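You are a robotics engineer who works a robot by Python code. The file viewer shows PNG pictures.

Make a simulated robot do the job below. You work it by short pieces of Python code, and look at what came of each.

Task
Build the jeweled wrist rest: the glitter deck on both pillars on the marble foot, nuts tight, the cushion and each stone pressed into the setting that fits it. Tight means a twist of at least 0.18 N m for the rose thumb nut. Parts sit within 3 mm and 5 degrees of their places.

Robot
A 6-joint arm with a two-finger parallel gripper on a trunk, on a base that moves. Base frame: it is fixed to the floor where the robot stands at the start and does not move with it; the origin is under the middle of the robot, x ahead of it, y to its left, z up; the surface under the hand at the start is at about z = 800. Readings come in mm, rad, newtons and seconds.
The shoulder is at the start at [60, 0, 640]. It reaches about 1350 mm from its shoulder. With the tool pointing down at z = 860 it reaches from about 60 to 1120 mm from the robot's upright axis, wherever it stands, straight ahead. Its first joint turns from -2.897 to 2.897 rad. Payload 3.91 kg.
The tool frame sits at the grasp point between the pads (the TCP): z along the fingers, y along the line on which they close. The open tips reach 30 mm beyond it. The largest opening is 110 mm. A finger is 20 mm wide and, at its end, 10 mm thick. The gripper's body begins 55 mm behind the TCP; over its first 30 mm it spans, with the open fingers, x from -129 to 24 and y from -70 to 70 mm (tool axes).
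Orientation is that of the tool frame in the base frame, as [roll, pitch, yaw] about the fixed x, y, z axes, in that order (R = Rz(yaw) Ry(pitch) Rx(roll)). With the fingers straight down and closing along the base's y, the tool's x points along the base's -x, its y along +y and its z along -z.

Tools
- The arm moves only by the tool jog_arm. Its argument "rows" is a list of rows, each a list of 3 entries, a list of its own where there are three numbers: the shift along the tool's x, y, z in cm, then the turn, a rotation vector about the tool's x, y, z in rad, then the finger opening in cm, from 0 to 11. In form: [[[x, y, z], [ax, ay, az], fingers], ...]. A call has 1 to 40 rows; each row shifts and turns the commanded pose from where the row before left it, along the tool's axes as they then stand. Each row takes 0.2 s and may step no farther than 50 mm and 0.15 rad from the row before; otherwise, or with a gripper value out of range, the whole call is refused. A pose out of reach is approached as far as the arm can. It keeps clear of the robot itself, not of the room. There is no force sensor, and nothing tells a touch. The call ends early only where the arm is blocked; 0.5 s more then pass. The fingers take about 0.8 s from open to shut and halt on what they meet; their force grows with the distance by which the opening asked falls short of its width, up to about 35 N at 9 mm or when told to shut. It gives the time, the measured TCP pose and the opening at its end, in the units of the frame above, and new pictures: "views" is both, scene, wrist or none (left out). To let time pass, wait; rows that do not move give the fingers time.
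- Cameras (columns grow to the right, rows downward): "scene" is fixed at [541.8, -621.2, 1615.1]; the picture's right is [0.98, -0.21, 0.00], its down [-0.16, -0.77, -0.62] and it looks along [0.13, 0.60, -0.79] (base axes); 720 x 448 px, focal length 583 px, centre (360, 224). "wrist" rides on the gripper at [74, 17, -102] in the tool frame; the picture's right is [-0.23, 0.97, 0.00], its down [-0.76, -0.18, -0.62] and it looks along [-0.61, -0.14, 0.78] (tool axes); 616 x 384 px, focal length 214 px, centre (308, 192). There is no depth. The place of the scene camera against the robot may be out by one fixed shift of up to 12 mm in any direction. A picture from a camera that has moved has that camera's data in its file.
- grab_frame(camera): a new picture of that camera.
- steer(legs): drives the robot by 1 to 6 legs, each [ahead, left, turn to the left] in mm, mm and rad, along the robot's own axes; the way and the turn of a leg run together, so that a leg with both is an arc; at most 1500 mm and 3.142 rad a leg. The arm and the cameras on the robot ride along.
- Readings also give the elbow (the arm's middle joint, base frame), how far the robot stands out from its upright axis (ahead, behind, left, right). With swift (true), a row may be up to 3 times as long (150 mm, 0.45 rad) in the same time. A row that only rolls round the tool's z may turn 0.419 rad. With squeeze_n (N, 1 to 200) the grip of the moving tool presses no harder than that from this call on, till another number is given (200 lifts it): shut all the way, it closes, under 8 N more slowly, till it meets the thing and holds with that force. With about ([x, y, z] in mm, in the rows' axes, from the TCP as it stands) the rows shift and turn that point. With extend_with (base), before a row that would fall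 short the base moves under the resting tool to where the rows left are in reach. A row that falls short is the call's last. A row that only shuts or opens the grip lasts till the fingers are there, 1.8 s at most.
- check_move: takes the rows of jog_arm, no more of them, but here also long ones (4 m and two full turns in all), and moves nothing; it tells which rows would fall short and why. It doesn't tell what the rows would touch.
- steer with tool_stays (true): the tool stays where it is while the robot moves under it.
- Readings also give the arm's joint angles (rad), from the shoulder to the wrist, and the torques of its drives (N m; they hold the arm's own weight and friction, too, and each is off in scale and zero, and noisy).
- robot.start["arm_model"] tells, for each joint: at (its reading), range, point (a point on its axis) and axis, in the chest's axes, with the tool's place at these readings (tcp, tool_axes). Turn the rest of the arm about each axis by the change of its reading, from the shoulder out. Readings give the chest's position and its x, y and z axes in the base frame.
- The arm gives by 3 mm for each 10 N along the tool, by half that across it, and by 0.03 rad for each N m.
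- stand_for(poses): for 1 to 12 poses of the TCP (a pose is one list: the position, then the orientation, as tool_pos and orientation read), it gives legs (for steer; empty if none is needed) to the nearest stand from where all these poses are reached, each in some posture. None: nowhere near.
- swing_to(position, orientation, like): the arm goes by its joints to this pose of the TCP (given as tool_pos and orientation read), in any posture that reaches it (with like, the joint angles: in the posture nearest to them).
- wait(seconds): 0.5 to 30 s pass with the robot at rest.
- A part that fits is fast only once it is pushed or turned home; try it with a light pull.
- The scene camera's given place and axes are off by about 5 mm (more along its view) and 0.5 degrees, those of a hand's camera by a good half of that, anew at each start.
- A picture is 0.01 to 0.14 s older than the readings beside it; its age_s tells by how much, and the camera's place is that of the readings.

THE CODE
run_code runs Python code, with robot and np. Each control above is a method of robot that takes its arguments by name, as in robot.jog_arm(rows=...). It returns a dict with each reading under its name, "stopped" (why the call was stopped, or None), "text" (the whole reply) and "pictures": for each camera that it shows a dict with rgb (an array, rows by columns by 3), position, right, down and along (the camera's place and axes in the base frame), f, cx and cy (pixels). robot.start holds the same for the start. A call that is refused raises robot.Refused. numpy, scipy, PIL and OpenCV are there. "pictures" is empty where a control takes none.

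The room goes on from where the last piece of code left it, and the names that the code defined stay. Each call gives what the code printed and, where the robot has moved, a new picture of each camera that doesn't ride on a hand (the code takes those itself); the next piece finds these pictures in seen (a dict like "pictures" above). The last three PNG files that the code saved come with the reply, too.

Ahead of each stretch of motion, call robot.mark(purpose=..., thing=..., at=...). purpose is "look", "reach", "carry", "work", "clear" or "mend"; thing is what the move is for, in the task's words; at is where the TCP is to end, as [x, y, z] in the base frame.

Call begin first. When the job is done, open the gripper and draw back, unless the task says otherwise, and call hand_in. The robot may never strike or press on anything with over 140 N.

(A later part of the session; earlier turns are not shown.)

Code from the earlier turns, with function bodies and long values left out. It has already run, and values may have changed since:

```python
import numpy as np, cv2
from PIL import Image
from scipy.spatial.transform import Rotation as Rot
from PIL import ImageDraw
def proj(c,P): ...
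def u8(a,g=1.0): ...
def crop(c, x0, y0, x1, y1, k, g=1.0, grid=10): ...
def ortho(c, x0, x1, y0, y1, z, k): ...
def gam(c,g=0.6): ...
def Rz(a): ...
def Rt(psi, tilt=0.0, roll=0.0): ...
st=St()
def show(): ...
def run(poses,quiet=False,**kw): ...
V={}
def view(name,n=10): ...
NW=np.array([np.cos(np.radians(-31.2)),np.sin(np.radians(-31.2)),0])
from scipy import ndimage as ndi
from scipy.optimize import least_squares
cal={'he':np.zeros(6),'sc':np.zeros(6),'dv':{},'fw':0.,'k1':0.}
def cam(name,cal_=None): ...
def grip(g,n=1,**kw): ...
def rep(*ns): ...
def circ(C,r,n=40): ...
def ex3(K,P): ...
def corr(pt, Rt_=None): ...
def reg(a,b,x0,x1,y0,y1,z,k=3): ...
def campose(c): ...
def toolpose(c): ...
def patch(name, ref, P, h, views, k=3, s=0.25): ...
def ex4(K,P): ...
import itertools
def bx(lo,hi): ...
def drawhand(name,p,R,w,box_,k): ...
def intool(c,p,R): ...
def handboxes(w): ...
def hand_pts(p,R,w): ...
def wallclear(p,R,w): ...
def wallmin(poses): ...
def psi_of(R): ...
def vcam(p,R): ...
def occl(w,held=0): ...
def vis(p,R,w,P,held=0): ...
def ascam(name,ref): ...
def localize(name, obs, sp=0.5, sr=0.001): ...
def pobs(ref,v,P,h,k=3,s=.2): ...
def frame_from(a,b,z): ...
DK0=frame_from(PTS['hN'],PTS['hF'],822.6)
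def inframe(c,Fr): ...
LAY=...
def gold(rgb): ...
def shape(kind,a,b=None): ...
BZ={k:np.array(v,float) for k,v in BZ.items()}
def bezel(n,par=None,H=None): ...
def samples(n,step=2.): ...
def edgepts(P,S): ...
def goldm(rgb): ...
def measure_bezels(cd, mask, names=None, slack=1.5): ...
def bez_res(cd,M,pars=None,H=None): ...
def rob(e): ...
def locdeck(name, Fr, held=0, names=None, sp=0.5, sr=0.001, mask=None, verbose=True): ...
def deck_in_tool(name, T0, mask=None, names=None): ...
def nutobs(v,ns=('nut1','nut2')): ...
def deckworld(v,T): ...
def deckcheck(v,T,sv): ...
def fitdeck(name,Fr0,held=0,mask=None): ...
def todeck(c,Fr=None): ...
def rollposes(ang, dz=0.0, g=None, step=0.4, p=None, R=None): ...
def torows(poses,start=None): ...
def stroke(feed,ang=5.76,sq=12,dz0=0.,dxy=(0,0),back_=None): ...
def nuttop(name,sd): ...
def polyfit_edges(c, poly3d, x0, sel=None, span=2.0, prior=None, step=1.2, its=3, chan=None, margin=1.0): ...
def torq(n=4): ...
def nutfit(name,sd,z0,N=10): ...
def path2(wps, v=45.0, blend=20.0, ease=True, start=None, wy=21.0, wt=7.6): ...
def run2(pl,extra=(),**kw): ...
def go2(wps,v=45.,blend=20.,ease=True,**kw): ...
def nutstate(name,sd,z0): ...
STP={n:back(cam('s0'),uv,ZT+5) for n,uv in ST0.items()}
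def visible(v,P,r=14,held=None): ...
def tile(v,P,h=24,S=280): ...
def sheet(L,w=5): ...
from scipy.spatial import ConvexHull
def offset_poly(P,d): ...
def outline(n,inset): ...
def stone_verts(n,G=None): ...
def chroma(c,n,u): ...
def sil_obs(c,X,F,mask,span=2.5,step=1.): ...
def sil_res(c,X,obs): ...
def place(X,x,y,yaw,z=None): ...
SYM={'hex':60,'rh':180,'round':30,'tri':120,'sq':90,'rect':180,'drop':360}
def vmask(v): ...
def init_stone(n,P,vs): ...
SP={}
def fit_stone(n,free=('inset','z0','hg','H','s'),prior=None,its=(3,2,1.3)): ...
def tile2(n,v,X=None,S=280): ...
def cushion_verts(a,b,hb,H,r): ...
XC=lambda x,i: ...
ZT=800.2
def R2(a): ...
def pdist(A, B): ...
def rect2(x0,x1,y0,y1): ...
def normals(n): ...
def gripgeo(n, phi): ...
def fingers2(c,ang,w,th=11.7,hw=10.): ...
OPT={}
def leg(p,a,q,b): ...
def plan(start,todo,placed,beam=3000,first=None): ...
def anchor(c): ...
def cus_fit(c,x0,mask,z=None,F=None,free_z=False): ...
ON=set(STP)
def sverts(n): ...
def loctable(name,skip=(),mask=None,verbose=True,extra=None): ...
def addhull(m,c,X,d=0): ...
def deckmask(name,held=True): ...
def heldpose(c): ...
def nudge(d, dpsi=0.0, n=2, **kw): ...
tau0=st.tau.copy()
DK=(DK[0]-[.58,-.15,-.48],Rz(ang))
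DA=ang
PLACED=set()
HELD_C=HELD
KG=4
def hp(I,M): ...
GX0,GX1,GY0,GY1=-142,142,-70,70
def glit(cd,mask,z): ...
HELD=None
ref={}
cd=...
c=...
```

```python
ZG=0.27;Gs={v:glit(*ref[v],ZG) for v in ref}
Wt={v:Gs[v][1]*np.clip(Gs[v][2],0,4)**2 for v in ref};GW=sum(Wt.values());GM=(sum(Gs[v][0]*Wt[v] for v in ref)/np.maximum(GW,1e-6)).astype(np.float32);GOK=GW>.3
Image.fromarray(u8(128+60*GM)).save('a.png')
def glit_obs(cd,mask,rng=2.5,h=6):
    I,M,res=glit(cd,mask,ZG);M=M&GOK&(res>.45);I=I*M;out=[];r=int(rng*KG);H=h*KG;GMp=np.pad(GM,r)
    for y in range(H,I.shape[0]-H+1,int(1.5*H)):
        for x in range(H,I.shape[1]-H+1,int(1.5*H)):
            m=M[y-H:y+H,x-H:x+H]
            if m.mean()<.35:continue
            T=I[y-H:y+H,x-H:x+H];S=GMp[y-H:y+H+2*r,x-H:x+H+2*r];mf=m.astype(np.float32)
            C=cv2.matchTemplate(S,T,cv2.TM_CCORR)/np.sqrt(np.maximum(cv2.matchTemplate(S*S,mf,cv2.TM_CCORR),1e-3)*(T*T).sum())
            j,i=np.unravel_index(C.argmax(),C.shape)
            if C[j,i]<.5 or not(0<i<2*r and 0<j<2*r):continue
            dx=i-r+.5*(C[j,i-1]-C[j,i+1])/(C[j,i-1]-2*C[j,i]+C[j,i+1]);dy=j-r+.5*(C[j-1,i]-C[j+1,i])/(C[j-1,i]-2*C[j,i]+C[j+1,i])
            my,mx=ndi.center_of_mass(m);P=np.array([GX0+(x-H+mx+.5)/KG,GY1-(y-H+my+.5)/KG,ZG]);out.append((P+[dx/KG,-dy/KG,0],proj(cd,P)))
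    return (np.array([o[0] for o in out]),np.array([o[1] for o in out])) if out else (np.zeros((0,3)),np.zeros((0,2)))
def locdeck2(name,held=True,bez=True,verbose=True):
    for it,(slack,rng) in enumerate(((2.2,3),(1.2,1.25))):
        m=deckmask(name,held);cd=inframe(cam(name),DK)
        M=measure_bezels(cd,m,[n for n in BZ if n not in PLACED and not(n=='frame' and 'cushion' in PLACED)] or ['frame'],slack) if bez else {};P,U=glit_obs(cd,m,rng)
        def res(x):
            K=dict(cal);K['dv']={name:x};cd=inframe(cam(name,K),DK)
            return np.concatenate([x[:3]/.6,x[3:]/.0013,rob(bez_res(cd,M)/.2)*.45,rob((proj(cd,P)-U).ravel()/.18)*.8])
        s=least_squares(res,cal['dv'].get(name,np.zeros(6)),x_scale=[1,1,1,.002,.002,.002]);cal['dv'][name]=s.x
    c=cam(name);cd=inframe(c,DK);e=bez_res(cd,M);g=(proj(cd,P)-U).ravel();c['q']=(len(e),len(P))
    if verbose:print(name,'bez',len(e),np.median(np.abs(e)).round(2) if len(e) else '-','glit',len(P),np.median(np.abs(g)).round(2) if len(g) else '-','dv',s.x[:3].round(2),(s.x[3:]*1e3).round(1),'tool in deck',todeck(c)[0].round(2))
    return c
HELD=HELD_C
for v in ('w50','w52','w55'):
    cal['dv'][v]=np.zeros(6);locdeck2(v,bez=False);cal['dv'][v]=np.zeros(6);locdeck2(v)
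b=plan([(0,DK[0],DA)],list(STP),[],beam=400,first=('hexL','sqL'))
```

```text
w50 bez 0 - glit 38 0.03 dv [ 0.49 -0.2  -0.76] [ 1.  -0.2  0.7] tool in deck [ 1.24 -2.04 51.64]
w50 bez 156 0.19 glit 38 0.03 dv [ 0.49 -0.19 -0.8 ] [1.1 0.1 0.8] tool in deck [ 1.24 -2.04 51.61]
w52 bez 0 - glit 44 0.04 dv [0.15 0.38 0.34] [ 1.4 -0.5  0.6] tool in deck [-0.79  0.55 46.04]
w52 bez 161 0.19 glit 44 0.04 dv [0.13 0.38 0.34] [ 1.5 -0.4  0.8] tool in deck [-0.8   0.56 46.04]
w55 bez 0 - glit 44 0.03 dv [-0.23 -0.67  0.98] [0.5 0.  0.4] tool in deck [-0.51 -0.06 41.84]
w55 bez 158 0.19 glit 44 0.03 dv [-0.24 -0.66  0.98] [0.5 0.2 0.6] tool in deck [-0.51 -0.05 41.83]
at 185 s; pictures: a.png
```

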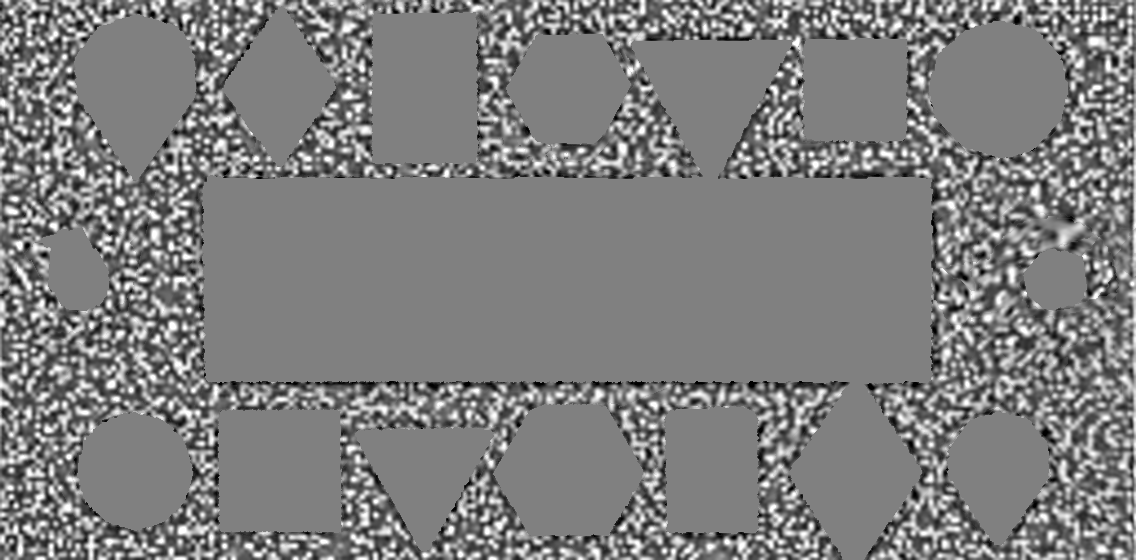

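```python
OPT['dropL']=[o for o in OPT['dropL'] if o['off']<35]
def showplan(b):
    S=set(PLACED)
    for n,o in b[4]:
        print('  ',n,'pick %.0f off %.0f place %.0f'%(o['psi'],o['off'],o['pl']),'close',round((o['phi']+o['k']*SYM[n[:-1]])%180),'w %.1f'%o['w'],'clear %.1f'%min([o['fr']]+[d for k,d in o['nb'].items() if k in S]));S.add(n)
b=plan([(0,DK[0],DA)],list(STP),[],beam=500,first=('hexL','sqL'));print(b[0]);showplan(b);PLAN=list(b[4])
def grid(lo,hi,step=10.):
    ax=[np.linspace(a,b,max(2,int(np.ceil((b-a)/step))+1)) for a,b in zip(lo,hi)];return np.array(list(itertools.product(*ax)))
def handcloud(w,held):
    h=w/2;L=[grid((-24,-60,-56),(24,60,-55)),grid((-129,-62,-56),(-55,25,-55))]
    for s in(-1,1):
        L+=[grid((-10,0,8),(10,11.7,30),8)*[1,s,1]+[0,s*h,0],grid((-11,0,-55),(11,16.7,8),11)*[1,s,1]+[0,s*h,0]]
    if held:L.append(np.vstack([circ((0,0,35),16,12),[[0,0,35]]]))
    return np.vstack(L)
def boxd(P,lo,hi):
    d=np.maximum(np.array(lo)-P,P-np.array(hi));return (np.linalg.norm(np.maximum(d,0),axis=1)+np.minimum(d.max(1),0)).min()
def dense(ps,k=3):
    out=[];prev=(st.cp,st.cR,st.g)
    for q in ps:
        rv=Rot.from_matrix(prev[1].T@q[1]).as_rotvec()
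        for i in range(1,k+1):out.append((prev[0]+(q[0]-prev[0])*i/k,prev[1]@Rot.from_rotvec(rv*i/k).as_matrix(),prev[2]+(q[2]-prev[2])*i/k))
        prev=q
    return out
def pathclear(ps,held,wfix=None):
    p0=st.cp;p1=ps[-1][0];cu=dk=wl=tb=1e9
    for p,R,g in dense(ps):
        w=wfix or g;P=p+handcloud(w,held)@R.T;Q=(P-DK[0])@DK[1];end=min(np.linalg.norm((p-p0)[:2]),np.linalg.norm((p-p1)[:2]))<1.5
        wl=min(wl,min(wallclear(p,R,w).values()))
        if not end:
            cu=min(cu,boxd(Q,(-86,-20.5,0),(86,20.5,34.3)));dk=min(dk,boxd(Q,(-145,-71,-64),(145,71,14.5)));tb=min(tb,P[:,2].min()-815)
    return dict(cushion=round(cu,1),deck=round(dk,1),wall=wl,table=round(tb,1))
def transit(p1,psi1,g1,held,wfix=None,v=44.,verbose=True):
    # rise, cross with the turn spread over the way, come straight down
    p0=st.cp.copy();p1=np.array(p1,float);best=None;g0=st.g;L=np.linalg.norm((p1-p0)[:2]);need=min(min(wallclear(p1,Rt(psi1),wfix or g1).values()),min(wallclear(p0,st.cR,wfix or g0).values()),14)-1.01
    ondeck=lambda p:abs((p-DK[0])@DK[1][:,1])<75 and abs((p-DK[0])@DK[1][:,0])<150
    for H in (924,934,944,952):
        for fa,fb in ((0,1),(0,.8),(.2,1),(0,.65),(.35,1),(0,.5),(.5,1)):
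            for fh in (.35,.55,.8,1.):
                zA=H if ondeck(p0) else (H if fh==1 else p0[2]+38);zC=H if ondeck(p1) else (H if fh==1 else p1[2]+26)
                zf=(lambda f:np.interp(f,[0,min(fh,.999),1],[H,H,zC])) if ondeck(p0) else (lambda f:np.interp(f,[0,max(1-fh,.001),1],[zA,H,H]))
                fs=sorted({0.,fa,fb,(fh if ondeck(p0) else 1-fh),1.})
                W=[(np.array([*(p0+(p1-p0)*f)[:2],zf(f)]),st.psi+(psi1-st.psi)*np.clip((f-fa)/(fb-fa),0,1),0,g0+(g1-g0)*np.clip(f/.8,0,1)) for f in fs]+[(p1,psi1,0,g1)]
                pl=path2(W,v=v,blend=15,wy=8.2);n=len(pl[0])+.002*H+.01*fh
                if best is not None and n>=best[0]:continue
                c=pathclear(pl[0],held,wfix)
                if c['cushion']>=5 and c['deck']>=5 and c['wall']>=need and c['table']>=6:best=(n,pl,c,H,fa,fb,fh)
    if best is None:raise RuntimeError('no path')
    n,pl,c,H,fa,fb,fh=best;ps=list(pl[0]);ps=ps[:-1]+[((ps[-2][0]+3*ps[-1][0])/4,ps[-1][1],ps[-1][2]),ps[-1]]
    if verbose:print('rows',len(ps),c,H,fa,fb,fh)
    return ps,pl[1]
```

```text
49.62547738532992
   sqL pick 3 off 0 place -31 close 0 w 20.5 clear 14.4
   hexL pick -69 off 0 place -61 close 150 w 22.2 clear 3.6
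   dropS pick -103 off 34 place -66 close 145 w 14.4 clear 8.3
   dropL pick -128 off 29 place 114 close 145 w 20.0 clear 8.3
   sqS pick 72 off 0 place 59 close 90 w 15.1 clear 3.7
   roundS pick 73 off 0 place 74 close 105 w 18.3 clear 12.2
   rectS pick 60 off 26 place 149 close 0 w 11.6 clear 4.2
   triS pick 94 off 0 place 59 close 90 w 16.4 clear 5.7
   rhL pick 58 off 25 place 3 close 34 w 17.4 clear 3.8
   roundL pick 72 off 6 place 74 close 105 w 23.0 clear 12.7
   rectL pick 67 off 0 place -31 close 0 w 15.9 clear 14.4
   rhS pick -74 off 0 place 3 close 34 w 13.7 clear 4.8
   triL pick -5 off 0 place -61 close 150 w 21.3 clear 5.6
   hexS pick -126 off 22 place -61 close 150 w 16.9 clear 4.3
at 185 s; pictures: none, as the robot has not moved
```

```python
NAME={'sq':'blue square stone','tri':'green triangle stone','rh':'teal rhombus stone','hex':'purple hexagon stone','drop':'pink teardrop stone','rect':'orange oblong stone','round':'red round stone'}
def nm(n): return ('large ' if n[-1]=='L' else 'small ')+NAME[n[:-1]]
st.k=56
def vname(): st.k+=1;return 'w%d'%st.k
ZGRIP=ZT+34.2
def fit_one(c,n,x0,mask,z=None,zs=None,spans=(3,2,1.3),pri=(2,2,6)):
    F=chroma(c,n,(0,0));X0=sverts(n);x=np.array([*x0,0.]);z=ZT if z is None else z;XX=lambda x:place(X0,x[0],x[1],x[2],z+x[3])
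    for span in spans:
        O=sil_obs(c,XX(x),F,mask,span,step=.8);f=least_squares(lambda y:np.concatenate([rob(sil_res(c,XX(y),O)/.25)*.6,(y-[*x0,0])/[*pri,zs or .01]]),x);x=f.x
    e=sil_res(c,XX(x),O);sd=np.sqrt(np.diag(np.linalg.inv(f.jac.T@f.jac)))
    print(n,'fit',x.round(2),'n',len(O),'med',np.median(np.abs(e)).round(2) if len(e) else '-','sd',sd.round(2));return x,XX(x),sd
def shot(c,X,fn='a.png',box=(270,115,355,200),k=9):
    im=crop(gam(c,.6),*box,k,1.1);d=ImageDraw.Draw(im)
    if X is not None:
        U=(proj(c,X)-box[:2])*k;m=len(X)//3
        for L in (U[ConvexHull(U).vertices],U[2*m:]):d.line([tuple(p) for p in np.vstack([L,L[:1]])],fill='yellow')
    if fn:im.save(fn)
    return im
def gpoint(n,o,x=None):
    x=SP[n] if x is None else x;R=Rt(o['psi']);G=np.array([*(R2(x[2])@o['gc']+x[:2]),ZGRIP])
    return G-o['off']*np.sign(R[:,1]@NW)*R[:,1]
def reach(n,o):
    G=gpoint(n,o);robot.mark(purpose='reach',thing=nm(n),at=[float(a) for a in G])
    pl=transit(G+[0,0,22],o['psi'],o['wo'],False);run2(pl)
    v=vname();view(v);c=loctable(v,skip=(n,));x,X,sd=fit_one(c,n,SP[n],occl(st.w));print('was',SP[n].round(2),'tool',c['p'].round(2),'target',gpoint(n,o,x).round(2))
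    st.im=[shot(c,X,None,box=(225,95,400,200),k=5)];return c,x
robot.mark(purpose='clear',thing='cushion',at=[701,0,940])
st.cp=cam('w55')['p']+[0,0,1.8]
run([(st.cp+[0,0,-1.8],st.cR,0),(st.cp+[0,0,-1.8],st.cR,47)],quiet=True)
PLACED={'cushion'};HELD=None
n,o=PLAN[0];c,x=reach(n,o);st.im[0].save('a.png')
```

```text
rows 12 {'cushion': np.float64(5.1), 'deck': np.float64(14.6), 'wall': 228, 'table': np.float64(34.8)} 944 0.2 1 0.8
t=189.1 p [ 595.1 -176.2  855.9] psi 3.64 z-axis [-5.e-03  3.e-04 -1.e+00] w 30.9 cmd-p [1.92 0.47 0.5 ] dR [-0.02 -0.29 -0.15] q [ 0.32 -0.01  0.    1.98 -0.    1.17 -0.38] tau [  0.1 -24.6  -1.2 -20.5  -0.3  -0.2   0.2] stop None
w57 table [('triL', 48), ('rhS', 73), ('sqS', 48)] dv [0.14 0.18 0.18] [ 0.  -0.1  0. ] p [ 595.12 -176.12  856.46] psi 3.67
sqL fit [ 597.25 -175.89    3.11   -0.  ] n 116 med 0.11 sd [0.05 0.05 0.37 0.01]
was [ 597.02 -175.73    3.49] tool [ 595.12 -176.12  856.46] target [ 597.25 -175.89  834.4 ]
at 189 s; pictures: scene, a.png
```

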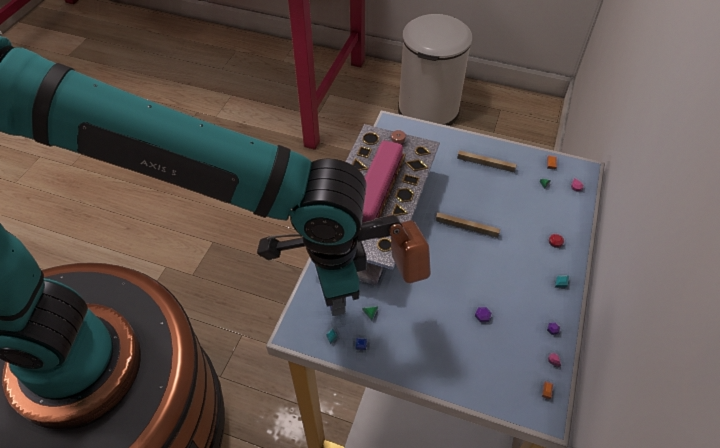

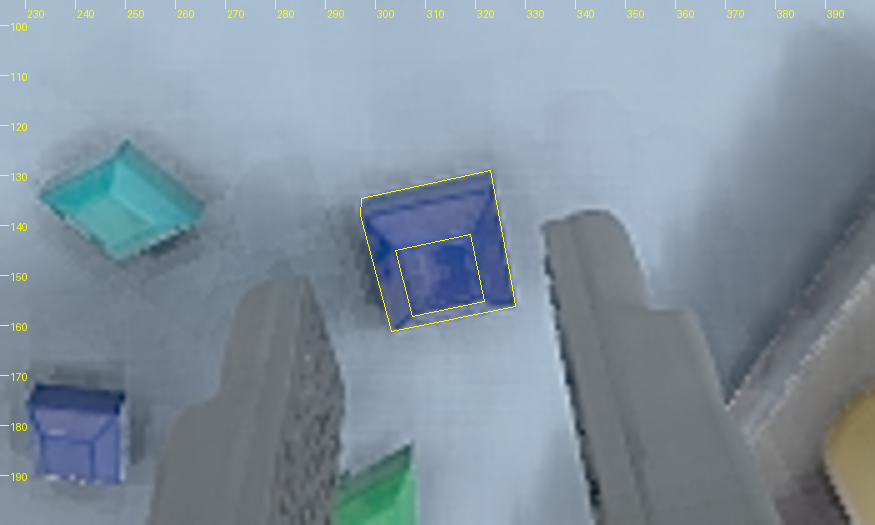

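```python
def take(n,o,c,x,sq=25):
    global HELD
    anchor(c);G=gpoint(n,o,x);dpsi=0. if o['off']>8 else (x[2]-SP[n][2])
    wo=o['wo'] if o['off']>0 else o['w']+7
    pl=path2([(st.cp+(G-st.cp)*[1,1,.45],st.psi+dpsi,0,wo),(G,None,0,wo)],v=11,blend=2);p,R,_=pl[0][-1]
    run2(pl,[(p,R,0)],squeeze_n=sq);ON.discard(n);return inhand(n,o,x)
def inhand(n,o,x):
    global HELD
    v=vname();view(v);c=loctable(v);m=occl(st.w);st.cp=c['p'].copy()
    # expected place between the pads
    yaw=psi_of(c['R'])+((o.get('yaw0',SP[n][2])-o.get('psi0',o['psi'])+180)%360-180);g=c['p']+c['R'][:,2]*30;gx=np.array([*(R2(x[2])@o['gc']+x[:2]),0]);ex=c['R'][:,0]*[1,1,0];g=g+ex*((gx-g)@ex)
    x0=np.array([*(g[:2]-R2(yaw)@o['gc']),yaw]);y,X,sd=fit_one(c,n,x0,m,pri=(1.5,1.5,3));print('   expected',x0.round(2))
    HELD={'name':n,'o':c['R'].T@(np.array([y[0],y[1],ZT])-c['p']),'B':c['R'].T@Rz(y[2]),'X':sverts(n),'exp':c['R'].T@(np.array([x0[0],x0[1],ZT])-c['p']),'dyaw':y[2]-x0[2]}
    print('   in hand',HELD['o'].round(2),'expected',HELD['exp'].round(2),'dyaw %.2f'%HELD['dyaw'],'width',st.w,'of %.1f'%o['w']);st.im.append(shot(c,X,None));return c
def sheet2(fn='a.png'):
    H=max(i.size[1] for i in st.im);W=sum(i.size[0] for i in st.im);S=Image.new('RGB',(W,H));x=0
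    for i in st.im:S.paste(i,(x,0));x+=i.size[0]
    S.save(fn)
c=take(n,o,c,x);st.im[-1].save('a.png')
```

```text
t=191.2 p [ 598.  -175.   835.5] psi 3.24 z-axis [-0.0041  0.0024 -1.    ] w 19.6 cmd-p [-0.75 -0.89 -1.1 ] dR [-0.14 -0.24 -0.13] q [ 0.31  0.    0.    2.01  0.    1.13 -0.37] tau [ -1.4 -25.    0.4 -19.1  -0.4  -0.    0.1] stop None
w58 table [('triL', 26), ('rhS', 72), ('sqS', 61)] dv [ 0.23  0.58 -0.19] [ 0.1 -0.   0.1] p [ 597.77 -174.9   835.47] psi 3.19
sqL fit [ 596.86 -174.99    3.37    0.  ] n 61 med 0.13 sd [0.05 0.17 0.48 0.01]
   expected [ 597.2  -174.89    3.19]
   in hand [ 0.82 -0.09 35.27] expected [ 4.800e-01 -1.000e-02  3.527e+01] dyaw 0.18 width 19.6 of 20.5
at 191 s; pictures: scene, a.png
```

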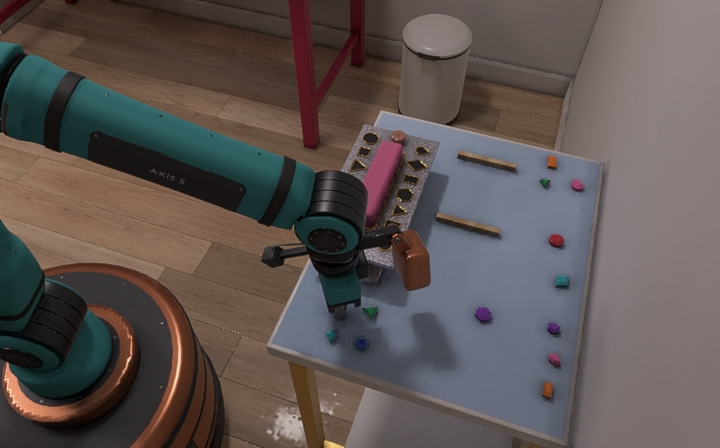

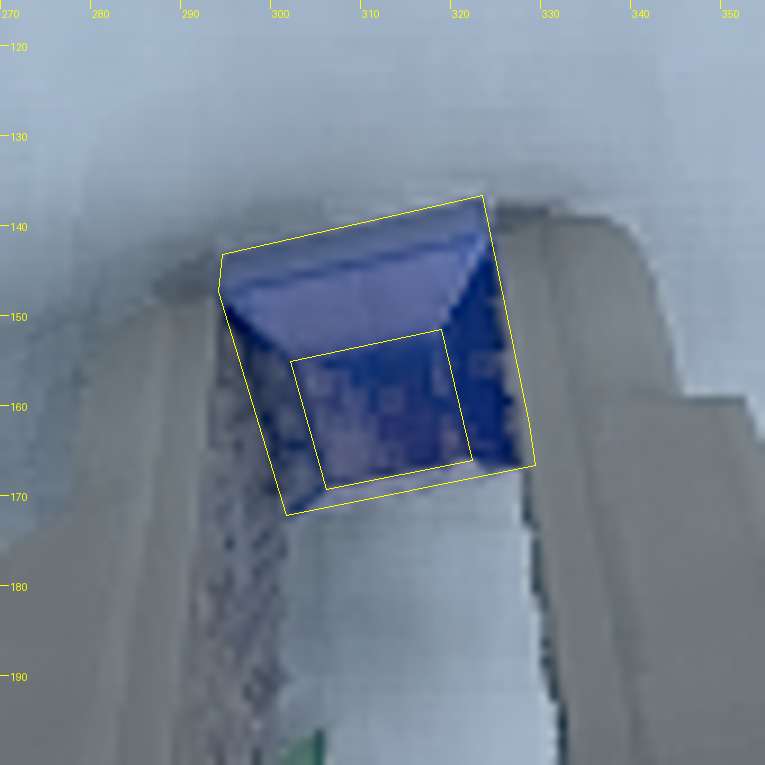

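```python
def goal(n,o,z):
    # tool pose that puts the held stone over its setting, its base z above the deck
    rel=np.degrees(np.arctan2(*(Rt(0)@HELD['B'])[[1,0],0]));psi=DA+o['k']*SYM[n[:-1]]-rel;psi=o['pl']+((psi-o['pl']+180)%360-180)
    return DK[0]+DK[1]@[*LAY[n],z]-Rt(psi)@HELD['o'],psi
def over(n,o,v=None):
    if v is None:v=vname();view(v)
    c=locdeck2(v);p,a,up=heldpose(c);S=SYM[n[:-1]];e=p-[*LAY[n],0];a=(a+S/2)%S-S/2
    print('   stone-setting',e.round(2),'yaw %.2f'%a,'lean',up[:2].round(4),'dtau',(st.tau-tau0).round(1));return c,e,a
def recheck(n,c):
    # has the stone moved in the fingers?
    B=HELD['B'];tc=inframe(vcam(np.zeros(3),np.eye(3))|{'rgb':c['rgb']},(HELD['o'],B));return fit_one(tc,n,(0,0,0),occl(st.w),z=0,pri=(1.5,.5,2))
def carry(n,o):
    global tau0
    P,psi=goal(n,o,7.5);robot.mark(purpose='carry',thing=nm(n),at=[float(P[0]),float(P[1]),float(P[2]-7)])
    run2(transit(P,psi,0,True,wfix=st.w));tau0=st.tau.copy();c,e,a=over(n,o);x,X,sd=recheck(n,c)
    st.im.append(shot(inframe(c,DK),np.array(sverts(n))+[*LAY[n],.5],None,box=(245,95,385,200),k=6));return c,e,a,x
c,e,a,xh=carry(n,o);st.im[-1].save('a.png')
Image.fromarray(u8(c['rgb'],1.2)).resize((616*2,384*2),Image.BICUBIC).save('b.png')
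```

```text
rows 9 {'cushion': np.float64(6.2), 'deck': np.float64(12.4), 'wall': 193, 'table': np.float64(20.1)} 934 0 1 0.8
t=193.7 p [706.2 -86.5 905.5] psi -31.60 z-axis [-0.0012  0.0038 -1.    ] w 19.6 cmd-p [-0.38  0.01  1.03] dR [-0.22 -0.07  0.25] q [0.13 0.11 0.   1.75 0.   1.28 0.42] tau [ -1.2 -33.8  -1.2 -20.3  -0.4  -0.2   0.1] stop None
w59 bez 159 0.29 glit 88 0.04 dv [ 0.75 -0.42  0.05] [ 0.   0.7 -0. ] tool in deck [-71.78 -49.72  42.57]
   stone-setting [ 0.19 -0.84  7.3 ] yaw -0.22 lean [0.0001 0.0009] dtau [0. 0. 0. 0. 0. 0. 0.]
sqL fit [ 0.59 -0.26 -0.97 -0.  ] n 45 med 0.31 sd [0.07 0.24 0.62 0.01]
at 194 s; pictures: scene, a.png, b.png
```

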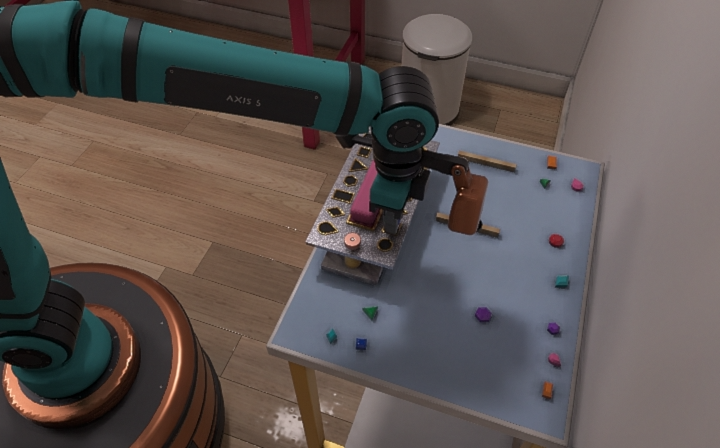

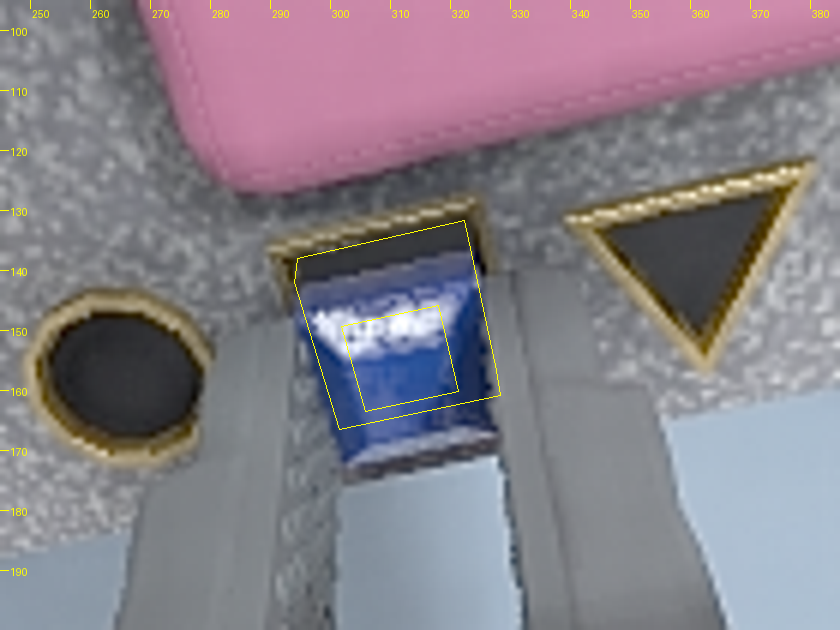

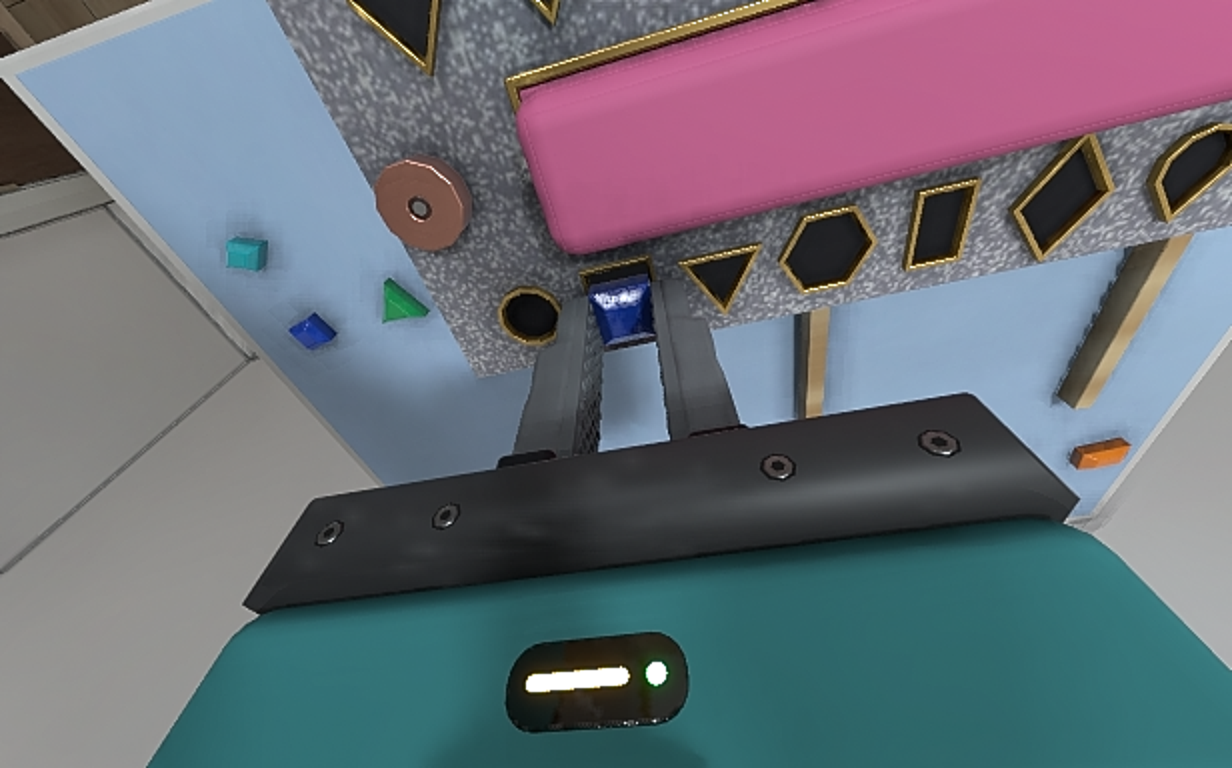

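```python
def align(n,o,e,a,z=4.8):
    p1=st.cp+DK[1]@[-e[0],-e[1],0];dz=z-e[2];da=-a if abs(a)>.4 else 0.;R=Rt(st.psi+da)
    run([(p1+[0,0,dz*.4],R,0),(p1+[0,0,dz*.8],R,0),(p1+[0,0,dz],R,0)]);st.psi+=da;return over(n,o)
c,e,a=align(n,o,e,a)
```

```text
t=194.5 p [705.7 -85.7 904.3] psi -31.60 z-axis [-0.0012  0.0038 -1.    ] w 19.6 cmd-p [-0.69 -0.52 -0.27] dR [-0.22 -0.07  0.25] q [0.13 0.11 0.   1.75 0.   1.28 0.42] tau [ -0.5 -33.6  -0.6 -19.9  -0.4  -0.1   0.2] stop None
w60 bez 154 0.3 glit 87 0.04 dv [ 0.14 -0.78 -0.46] [0.6 0.  0.2] tool in deck [-72.25 -49.05  40.32]
   stone-setting [-0.29 -0.14  5.05] yaw -0.20 lean [0.0003 0.0005] dtau [0.7 0.1 0.5 0.4 0.  0.1 0. ]
at 195 s; pictures: scene
```

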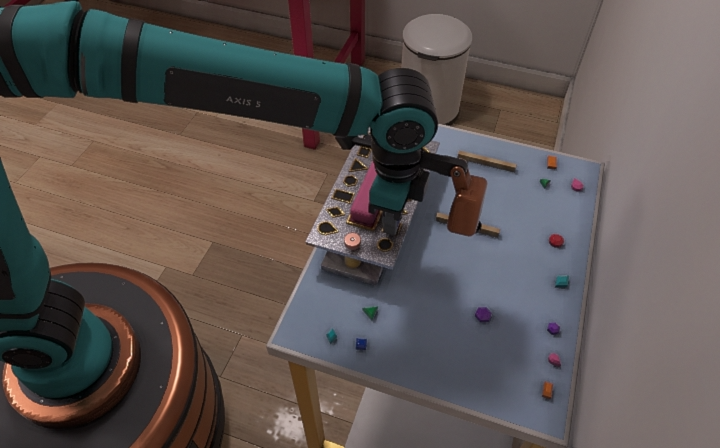

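```python
robot.mark(purpose='work',thing=nm(n),at=[float(c['p'][0]),float(c['p'][1]),float(c['p'][2]-4.5)])
zfree=e[2]-6.2;nudge([.2,.1,-6.2],n=3);c,e,a=over(n,o);print('asked',zfree)
shot(inframe(c,DK),np.array(sverts(n))+[*LAY[n],.5])
```

```text
t=195.4 p [706.2 -85.9 899.6] psi -31.49 z-axis [-0.0031 -0.0012 -1.    ] w 19.6 cmd-p [-1.17 -0.1  -1.77] dR [ 0.07 -0.18  0.14] q [0.13 0.11 0.   1.76 0.   1.27 0.42] tau [ -3.3 -31.4  -1.5 -17.5   0.2  -0.1   0. ] stop None
w61 bez 151 0.32 glit 83 0.03 dv [ 0.2  -0.29 -0.08] [ 1.5 -0.6 -0.6] tool in deck [-71.37 -48.7   36.16]
   stone-setting [0.53 0.16 0.89] yaw -0.19 lean [0.002  0.0017] dtau [-2.1  2.4 -0.3  2.8  0.6  0.1 -0.1]
asked -1.1531126584323461
at 195 s; pictures: scene, a.png
```

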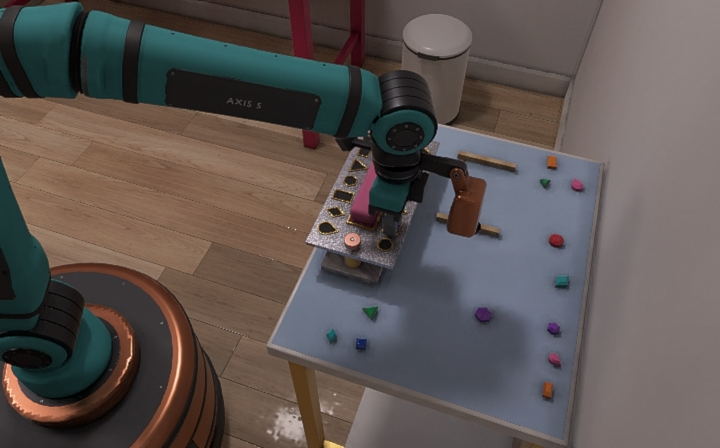

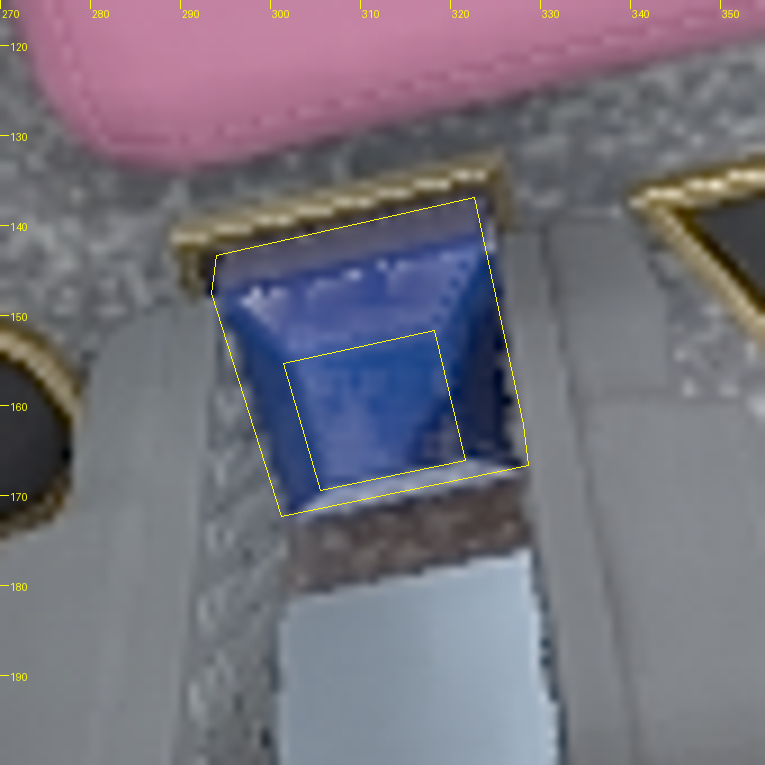

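```python
nudge([-.2,0,-4.8],n=3);zfree-=4.8;c,e,a=over(n,o);print('asked',zfree);i1=shot(inframe(c,DK),np.array(sverts(n))+[*LAY[n],.5],None)
zs=e[2];up=zs-zfree+1.7;nudge([0,0,up],n=3);zfree+=up;c,e,a=over(n,o);print('asked',zfree);i2=shot(inframe(c,DK),np.array(sverts(n))+[*LAY[n],.5],None)
st.im=[i1,i2];sheet2()
```

```text
t=196.1 p [706.3 -87.4 899.3] psi -31.49 z-axis [-2.e-03  5.e-04 -1.e+00] w 19.6 cmd-p [-1.37  1.23 -6.27] dR [-0.03 -0.12  0.14] q [0.13 0.11 0.   1.76 0.   1.27 0.42] tau [ -1.7 -23.2  -0.2 -12.5   0.1  -0.1   0.1] stop None
w62 bez 147 0.29 glit 84 0.04 dv [ 0.58  0.32 -0.27] [ 0.8 -0.5 -0.1] tool in deck [-72.   -49.17  35.44]
   stone-setting [-0.11 -0.32  0.16] yaw -0.18 lean [0.0023 0.0022] dtau [-0.5 10.5  1.   7.8  0.5  0.  -0. ]
asked -5.953112658432346
t=196.9 p [706.4 -87.4 899.3] psi -31.49 z-axis [-0.0037  0.0016 -1.    ] w 19.6 cmd-p [-1.47  1.23  1.55] dR [-0.09 -0.21  0.14] q [0.13 0.11 0.   1.76 0.   1.27 0.42] tau [ -1.3 -34.2  -1.1 -19.8  -0.3  -0.3   0.1] stop None
w63 bez 147 0.29 glit 85 0.05 dv [ 0.54  0.27 -0.25] [ 0.7 -0.4 -0.1] tool in deck [-71.99 -49.25  35.42]
   stone-setting [-0.11 -0.32  0.15] yaw -0.18 lean [ 0.0024 -0.0001] dtau [-0.1 -0.4  0.1  0.5  0.1 -0.2 -0. ]
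asked 1.8643588803562894
at 197 s; pictures: scene, a.png
```

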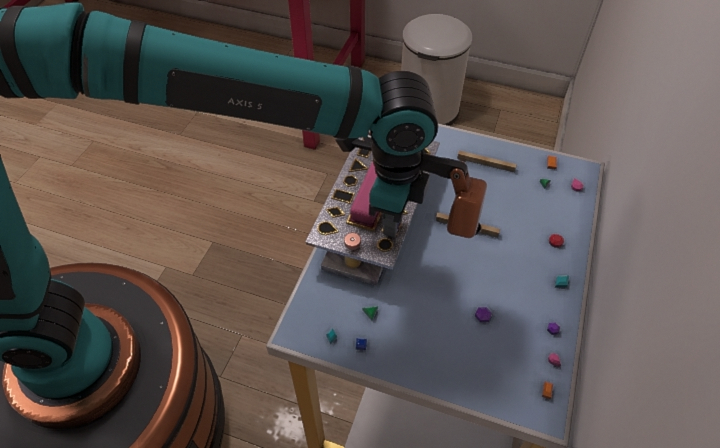

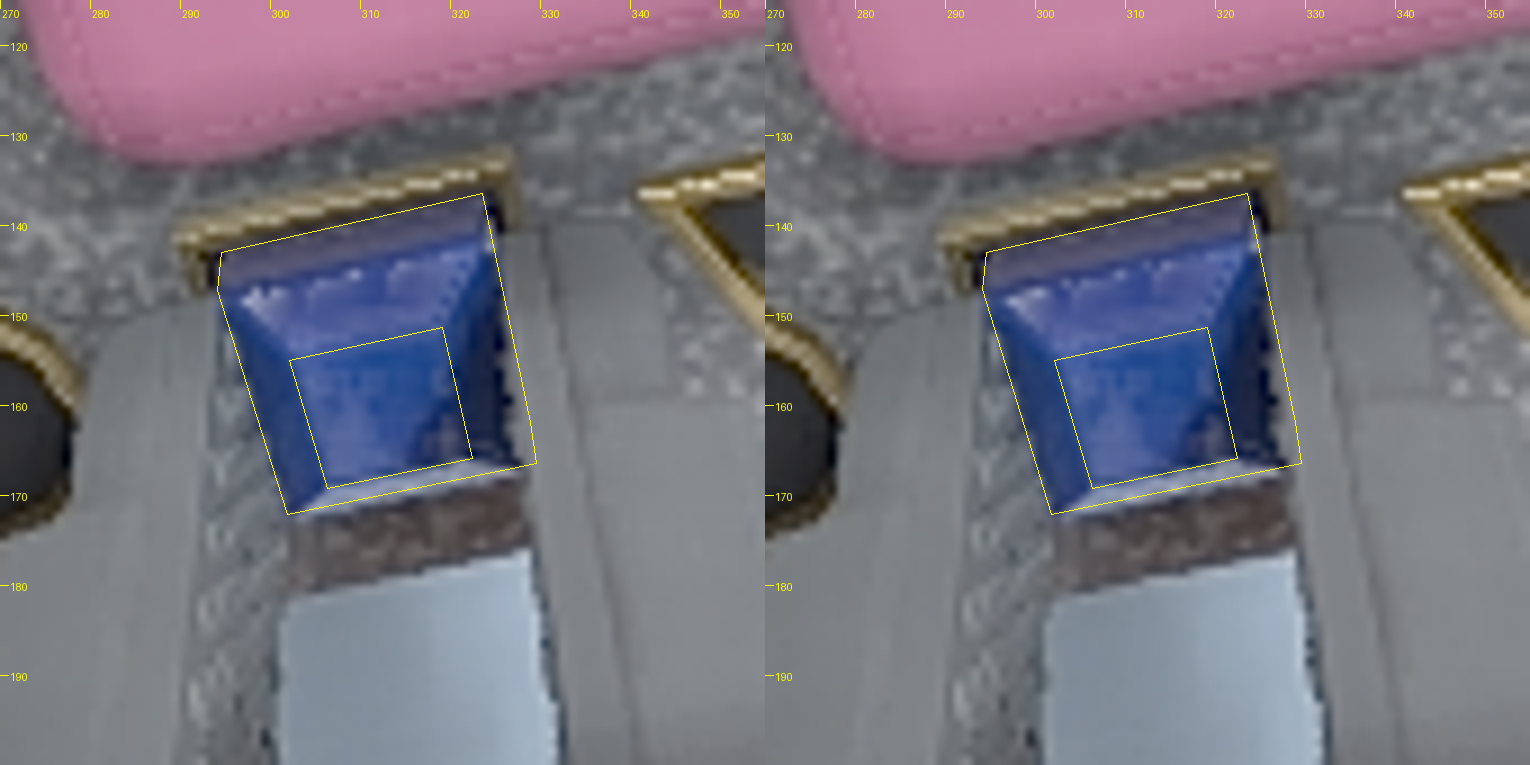

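```python
import inspect
robot.mark(purpose='work',thing=nm(n),at=[float(a) for a in st.cp+[0,0,2]])
nudge([0,0,2.0],n=1);c,e,a=over(n,o)
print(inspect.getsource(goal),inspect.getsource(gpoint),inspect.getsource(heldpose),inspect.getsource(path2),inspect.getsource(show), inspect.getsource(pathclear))
```

```text
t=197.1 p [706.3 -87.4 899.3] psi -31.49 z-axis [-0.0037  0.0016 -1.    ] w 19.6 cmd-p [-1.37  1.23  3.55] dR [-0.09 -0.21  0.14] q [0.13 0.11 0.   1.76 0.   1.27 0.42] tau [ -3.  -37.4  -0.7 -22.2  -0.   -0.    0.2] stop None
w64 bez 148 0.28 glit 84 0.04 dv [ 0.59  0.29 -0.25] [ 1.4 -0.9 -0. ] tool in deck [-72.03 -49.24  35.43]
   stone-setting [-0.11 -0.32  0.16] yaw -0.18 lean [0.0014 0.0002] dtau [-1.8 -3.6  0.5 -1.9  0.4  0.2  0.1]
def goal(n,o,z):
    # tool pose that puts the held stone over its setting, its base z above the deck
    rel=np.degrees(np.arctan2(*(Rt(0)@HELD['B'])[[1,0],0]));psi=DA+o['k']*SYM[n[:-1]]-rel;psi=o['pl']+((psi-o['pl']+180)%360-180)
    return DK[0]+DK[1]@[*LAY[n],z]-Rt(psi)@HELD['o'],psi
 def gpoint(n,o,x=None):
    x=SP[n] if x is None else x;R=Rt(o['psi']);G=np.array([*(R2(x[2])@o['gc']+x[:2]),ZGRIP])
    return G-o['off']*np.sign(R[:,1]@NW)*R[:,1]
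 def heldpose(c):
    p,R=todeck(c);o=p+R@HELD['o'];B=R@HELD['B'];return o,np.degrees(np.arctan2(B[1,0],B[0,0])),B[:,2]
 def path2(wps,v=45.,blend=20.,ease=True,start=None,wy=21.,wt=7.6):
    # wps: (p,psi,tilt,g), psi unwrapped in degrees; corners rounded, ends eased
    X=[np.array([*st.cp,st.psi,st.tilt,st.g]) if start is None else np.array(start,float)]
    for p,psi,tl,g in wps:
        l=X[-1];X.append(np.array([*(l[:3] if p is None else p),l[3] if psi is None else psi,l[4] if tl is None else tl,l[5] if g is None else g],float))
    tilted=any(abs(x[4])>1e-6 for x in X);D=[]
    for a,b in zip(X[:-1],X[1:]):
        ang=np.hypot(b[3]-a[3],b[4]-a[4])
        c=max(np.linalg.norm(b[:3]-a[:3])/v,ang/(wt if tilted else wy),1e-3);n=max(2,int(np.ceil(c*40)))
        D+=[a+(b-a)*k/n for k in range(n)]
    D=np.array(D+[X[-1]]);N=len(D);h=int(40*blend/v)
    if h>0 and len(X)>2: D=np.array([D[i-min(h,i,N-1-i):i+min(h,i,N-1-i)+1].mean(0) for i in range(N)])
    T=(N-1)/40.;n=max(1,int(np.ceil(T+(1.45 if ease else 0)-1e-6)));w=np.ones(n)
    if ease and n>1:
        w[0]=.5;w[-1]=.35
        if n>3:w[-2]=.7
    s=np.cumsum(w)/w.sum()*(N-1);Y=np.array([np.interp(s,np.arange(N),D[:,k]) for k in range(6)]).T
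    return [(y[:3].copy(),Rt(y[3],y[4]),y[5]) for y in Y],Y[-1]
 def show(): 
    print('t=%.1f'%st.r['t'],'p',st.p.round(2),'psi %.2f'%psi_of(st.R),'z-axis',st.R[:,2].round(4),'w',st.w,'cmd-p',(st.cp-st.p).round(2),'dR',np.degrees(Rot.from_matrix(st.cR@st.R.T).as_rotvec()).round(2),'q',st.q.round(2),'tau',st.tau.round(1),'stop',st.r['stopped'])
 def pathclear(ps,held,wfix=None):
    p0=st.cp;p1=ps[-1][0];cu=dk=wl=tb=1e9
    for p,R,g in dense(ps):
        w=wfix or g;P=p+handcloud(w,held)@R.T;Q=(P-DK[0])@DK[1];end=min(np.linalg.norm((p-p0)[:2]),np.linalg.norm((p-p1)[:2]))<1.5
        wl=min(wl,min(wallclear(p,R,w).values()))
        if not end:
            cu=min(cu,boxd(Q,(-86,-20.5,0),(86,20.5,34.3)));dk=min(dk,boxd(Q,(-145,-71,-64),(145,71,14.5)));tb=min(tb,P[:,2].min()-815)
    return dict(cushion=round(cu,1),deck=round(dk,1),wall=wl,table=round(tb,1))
at 197 s; pictures: scene
```

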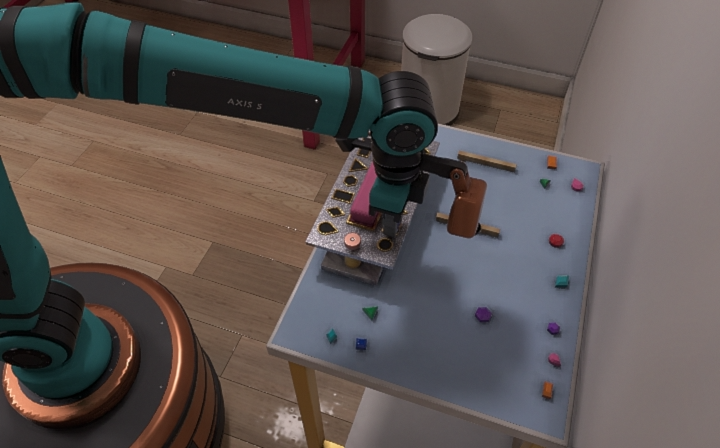

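```python
def release(n,o,c,extra=4.):
    global HELD
    robot.mark(purpose='clear',thing=nm(n),at=[float(a) for a in c['p']+[0,0,25]])
    st.cp=c['p'].copy();grip(o['w']+extra);PLACED.add(n);HELD=None
release(n,o,c)
n,o=PLAN[1];print(n,o)
c,x=reach(n,o);sheet2()
```

```text
t=197.9 p [706.1 -86.4 902. ] psi -31.49 z-axis [-4.8e-03 -1.0e-04 -1.0e+00] w 24.5 cmd-p [ 0.02 -0.41 -2.81] dR [ 0.01 -0.27  0.14] q [0.13 0.11 0.   1.76 0.   1.28 0.42] tau [ -0.7 -33.3  -0.9 -21.5  -0.4   0.2   0.1] stop None
hexL {'phi': 150, 'w': np.float64(22.163529334802845), 'gc': array([-0.,  0.]), 'psi': np.float64(-69.33028098052557), 'off': np.float64(0.0), 'G': array([ 816.17545025, -235.50347709,  834.6       ]), 'wo': np.float64(32.163529334802845), 'blk': [], 'k': 0, 'c': array([  0., -48.]), 'pl': np.float64(-61.08770077710031), 'P': array([742.96079722, -24.62339648, 863.28085341]), 'fr': np.float64(3.598863628454904), 'nb': {'rectS': np.float64(4.161973025713472), 'triS': np.float64(1.4288300331226576)}, 'own': np.float64(1.047643596141644)}
rows 9 {'cushion': np.float64(28.4), 'deck': np.float64(11.1), 'wall': 34, 'table': np.float64(30.6)} 924 0 1 0.35
t=200.5 p [ 814.2 -237.   858.4] psi -69.42 z-axis [-0.003  -0.0022 -1.    ] w 31.5 cmd-p [ 1.98  1.5  -2.  ] dR [ 0.13 -0.17  0.09] q [ 0.3   0.35  0.    1.51 -0.    1.28  0.91] tau [ -2.  -48.5  -0.8 -20.   -0.5  -0.    0.2] stop None
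w65 table [('rhL', 108), ('triL', 152), ('hexS', 34), ('sqS', 91)] dv [ 0.04 -0.1   0.48] [-0.1  0.2 -0.1] p [ 814.61 -236.56  858.36] psi -69.38
hexL fit [ 816.27 -235.7    52.1     0.  ] n 104 med 0.14 sd [0.06 0.05 0.66 0.01]
was [ 816.18 -235.5    50.67] tool [ 814.61 -236.56  858.36] target [ 816.27 -235.7   834.4 ]
at 201 s; pictures: scene, a.png
```

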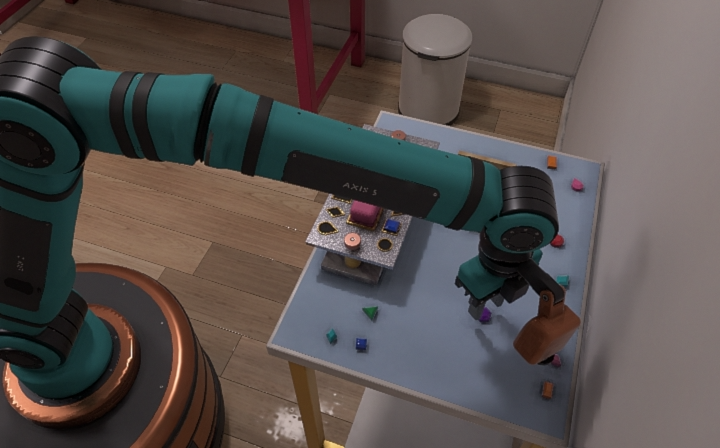

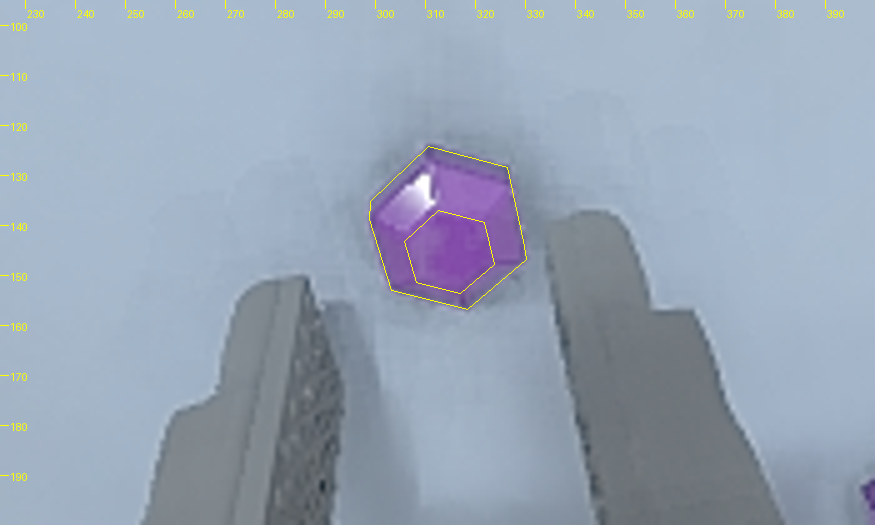

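```python
c=take(n,o,c,x);sheet2()
```

```text
t=202.5 p [ 818.  -235.3  834.8] psi -67.93 z-axis [-0.0024 -0.001  -1.    ] w 21.4 cmd-p [-1.73 -0.4  -0.4 ] dR [ 0.06 -0.14  0.03] q [ 0.3   0.36  0.    1.53 -0.    1.24  0.88] tau [ -1.6 -48.9   0.1 -19.8  -0.3   0.2   0.2] stop None
w66 table [('rhL', 120), ('sqS', 79)] dv [-0.69  0.23  0.35] [ 0.   0.6 -0.1] p [ 817.   -234.48  835.59] psi -67.87
hexL fit [ 816.91 -233.98   52.16    0.  ] n 76 med 0.17 sd [0.08 0.06 0.75 0.01]
   expected [ 817.23 -235.3    52.13]
   in hand [ 0.54  0.22 35.39] expected [-8.100e-01  2.000e-02  3.539e+01] dyaw 0.03 width 21.4 of 22.2
at 202 s; pictures: scene, a.png
```

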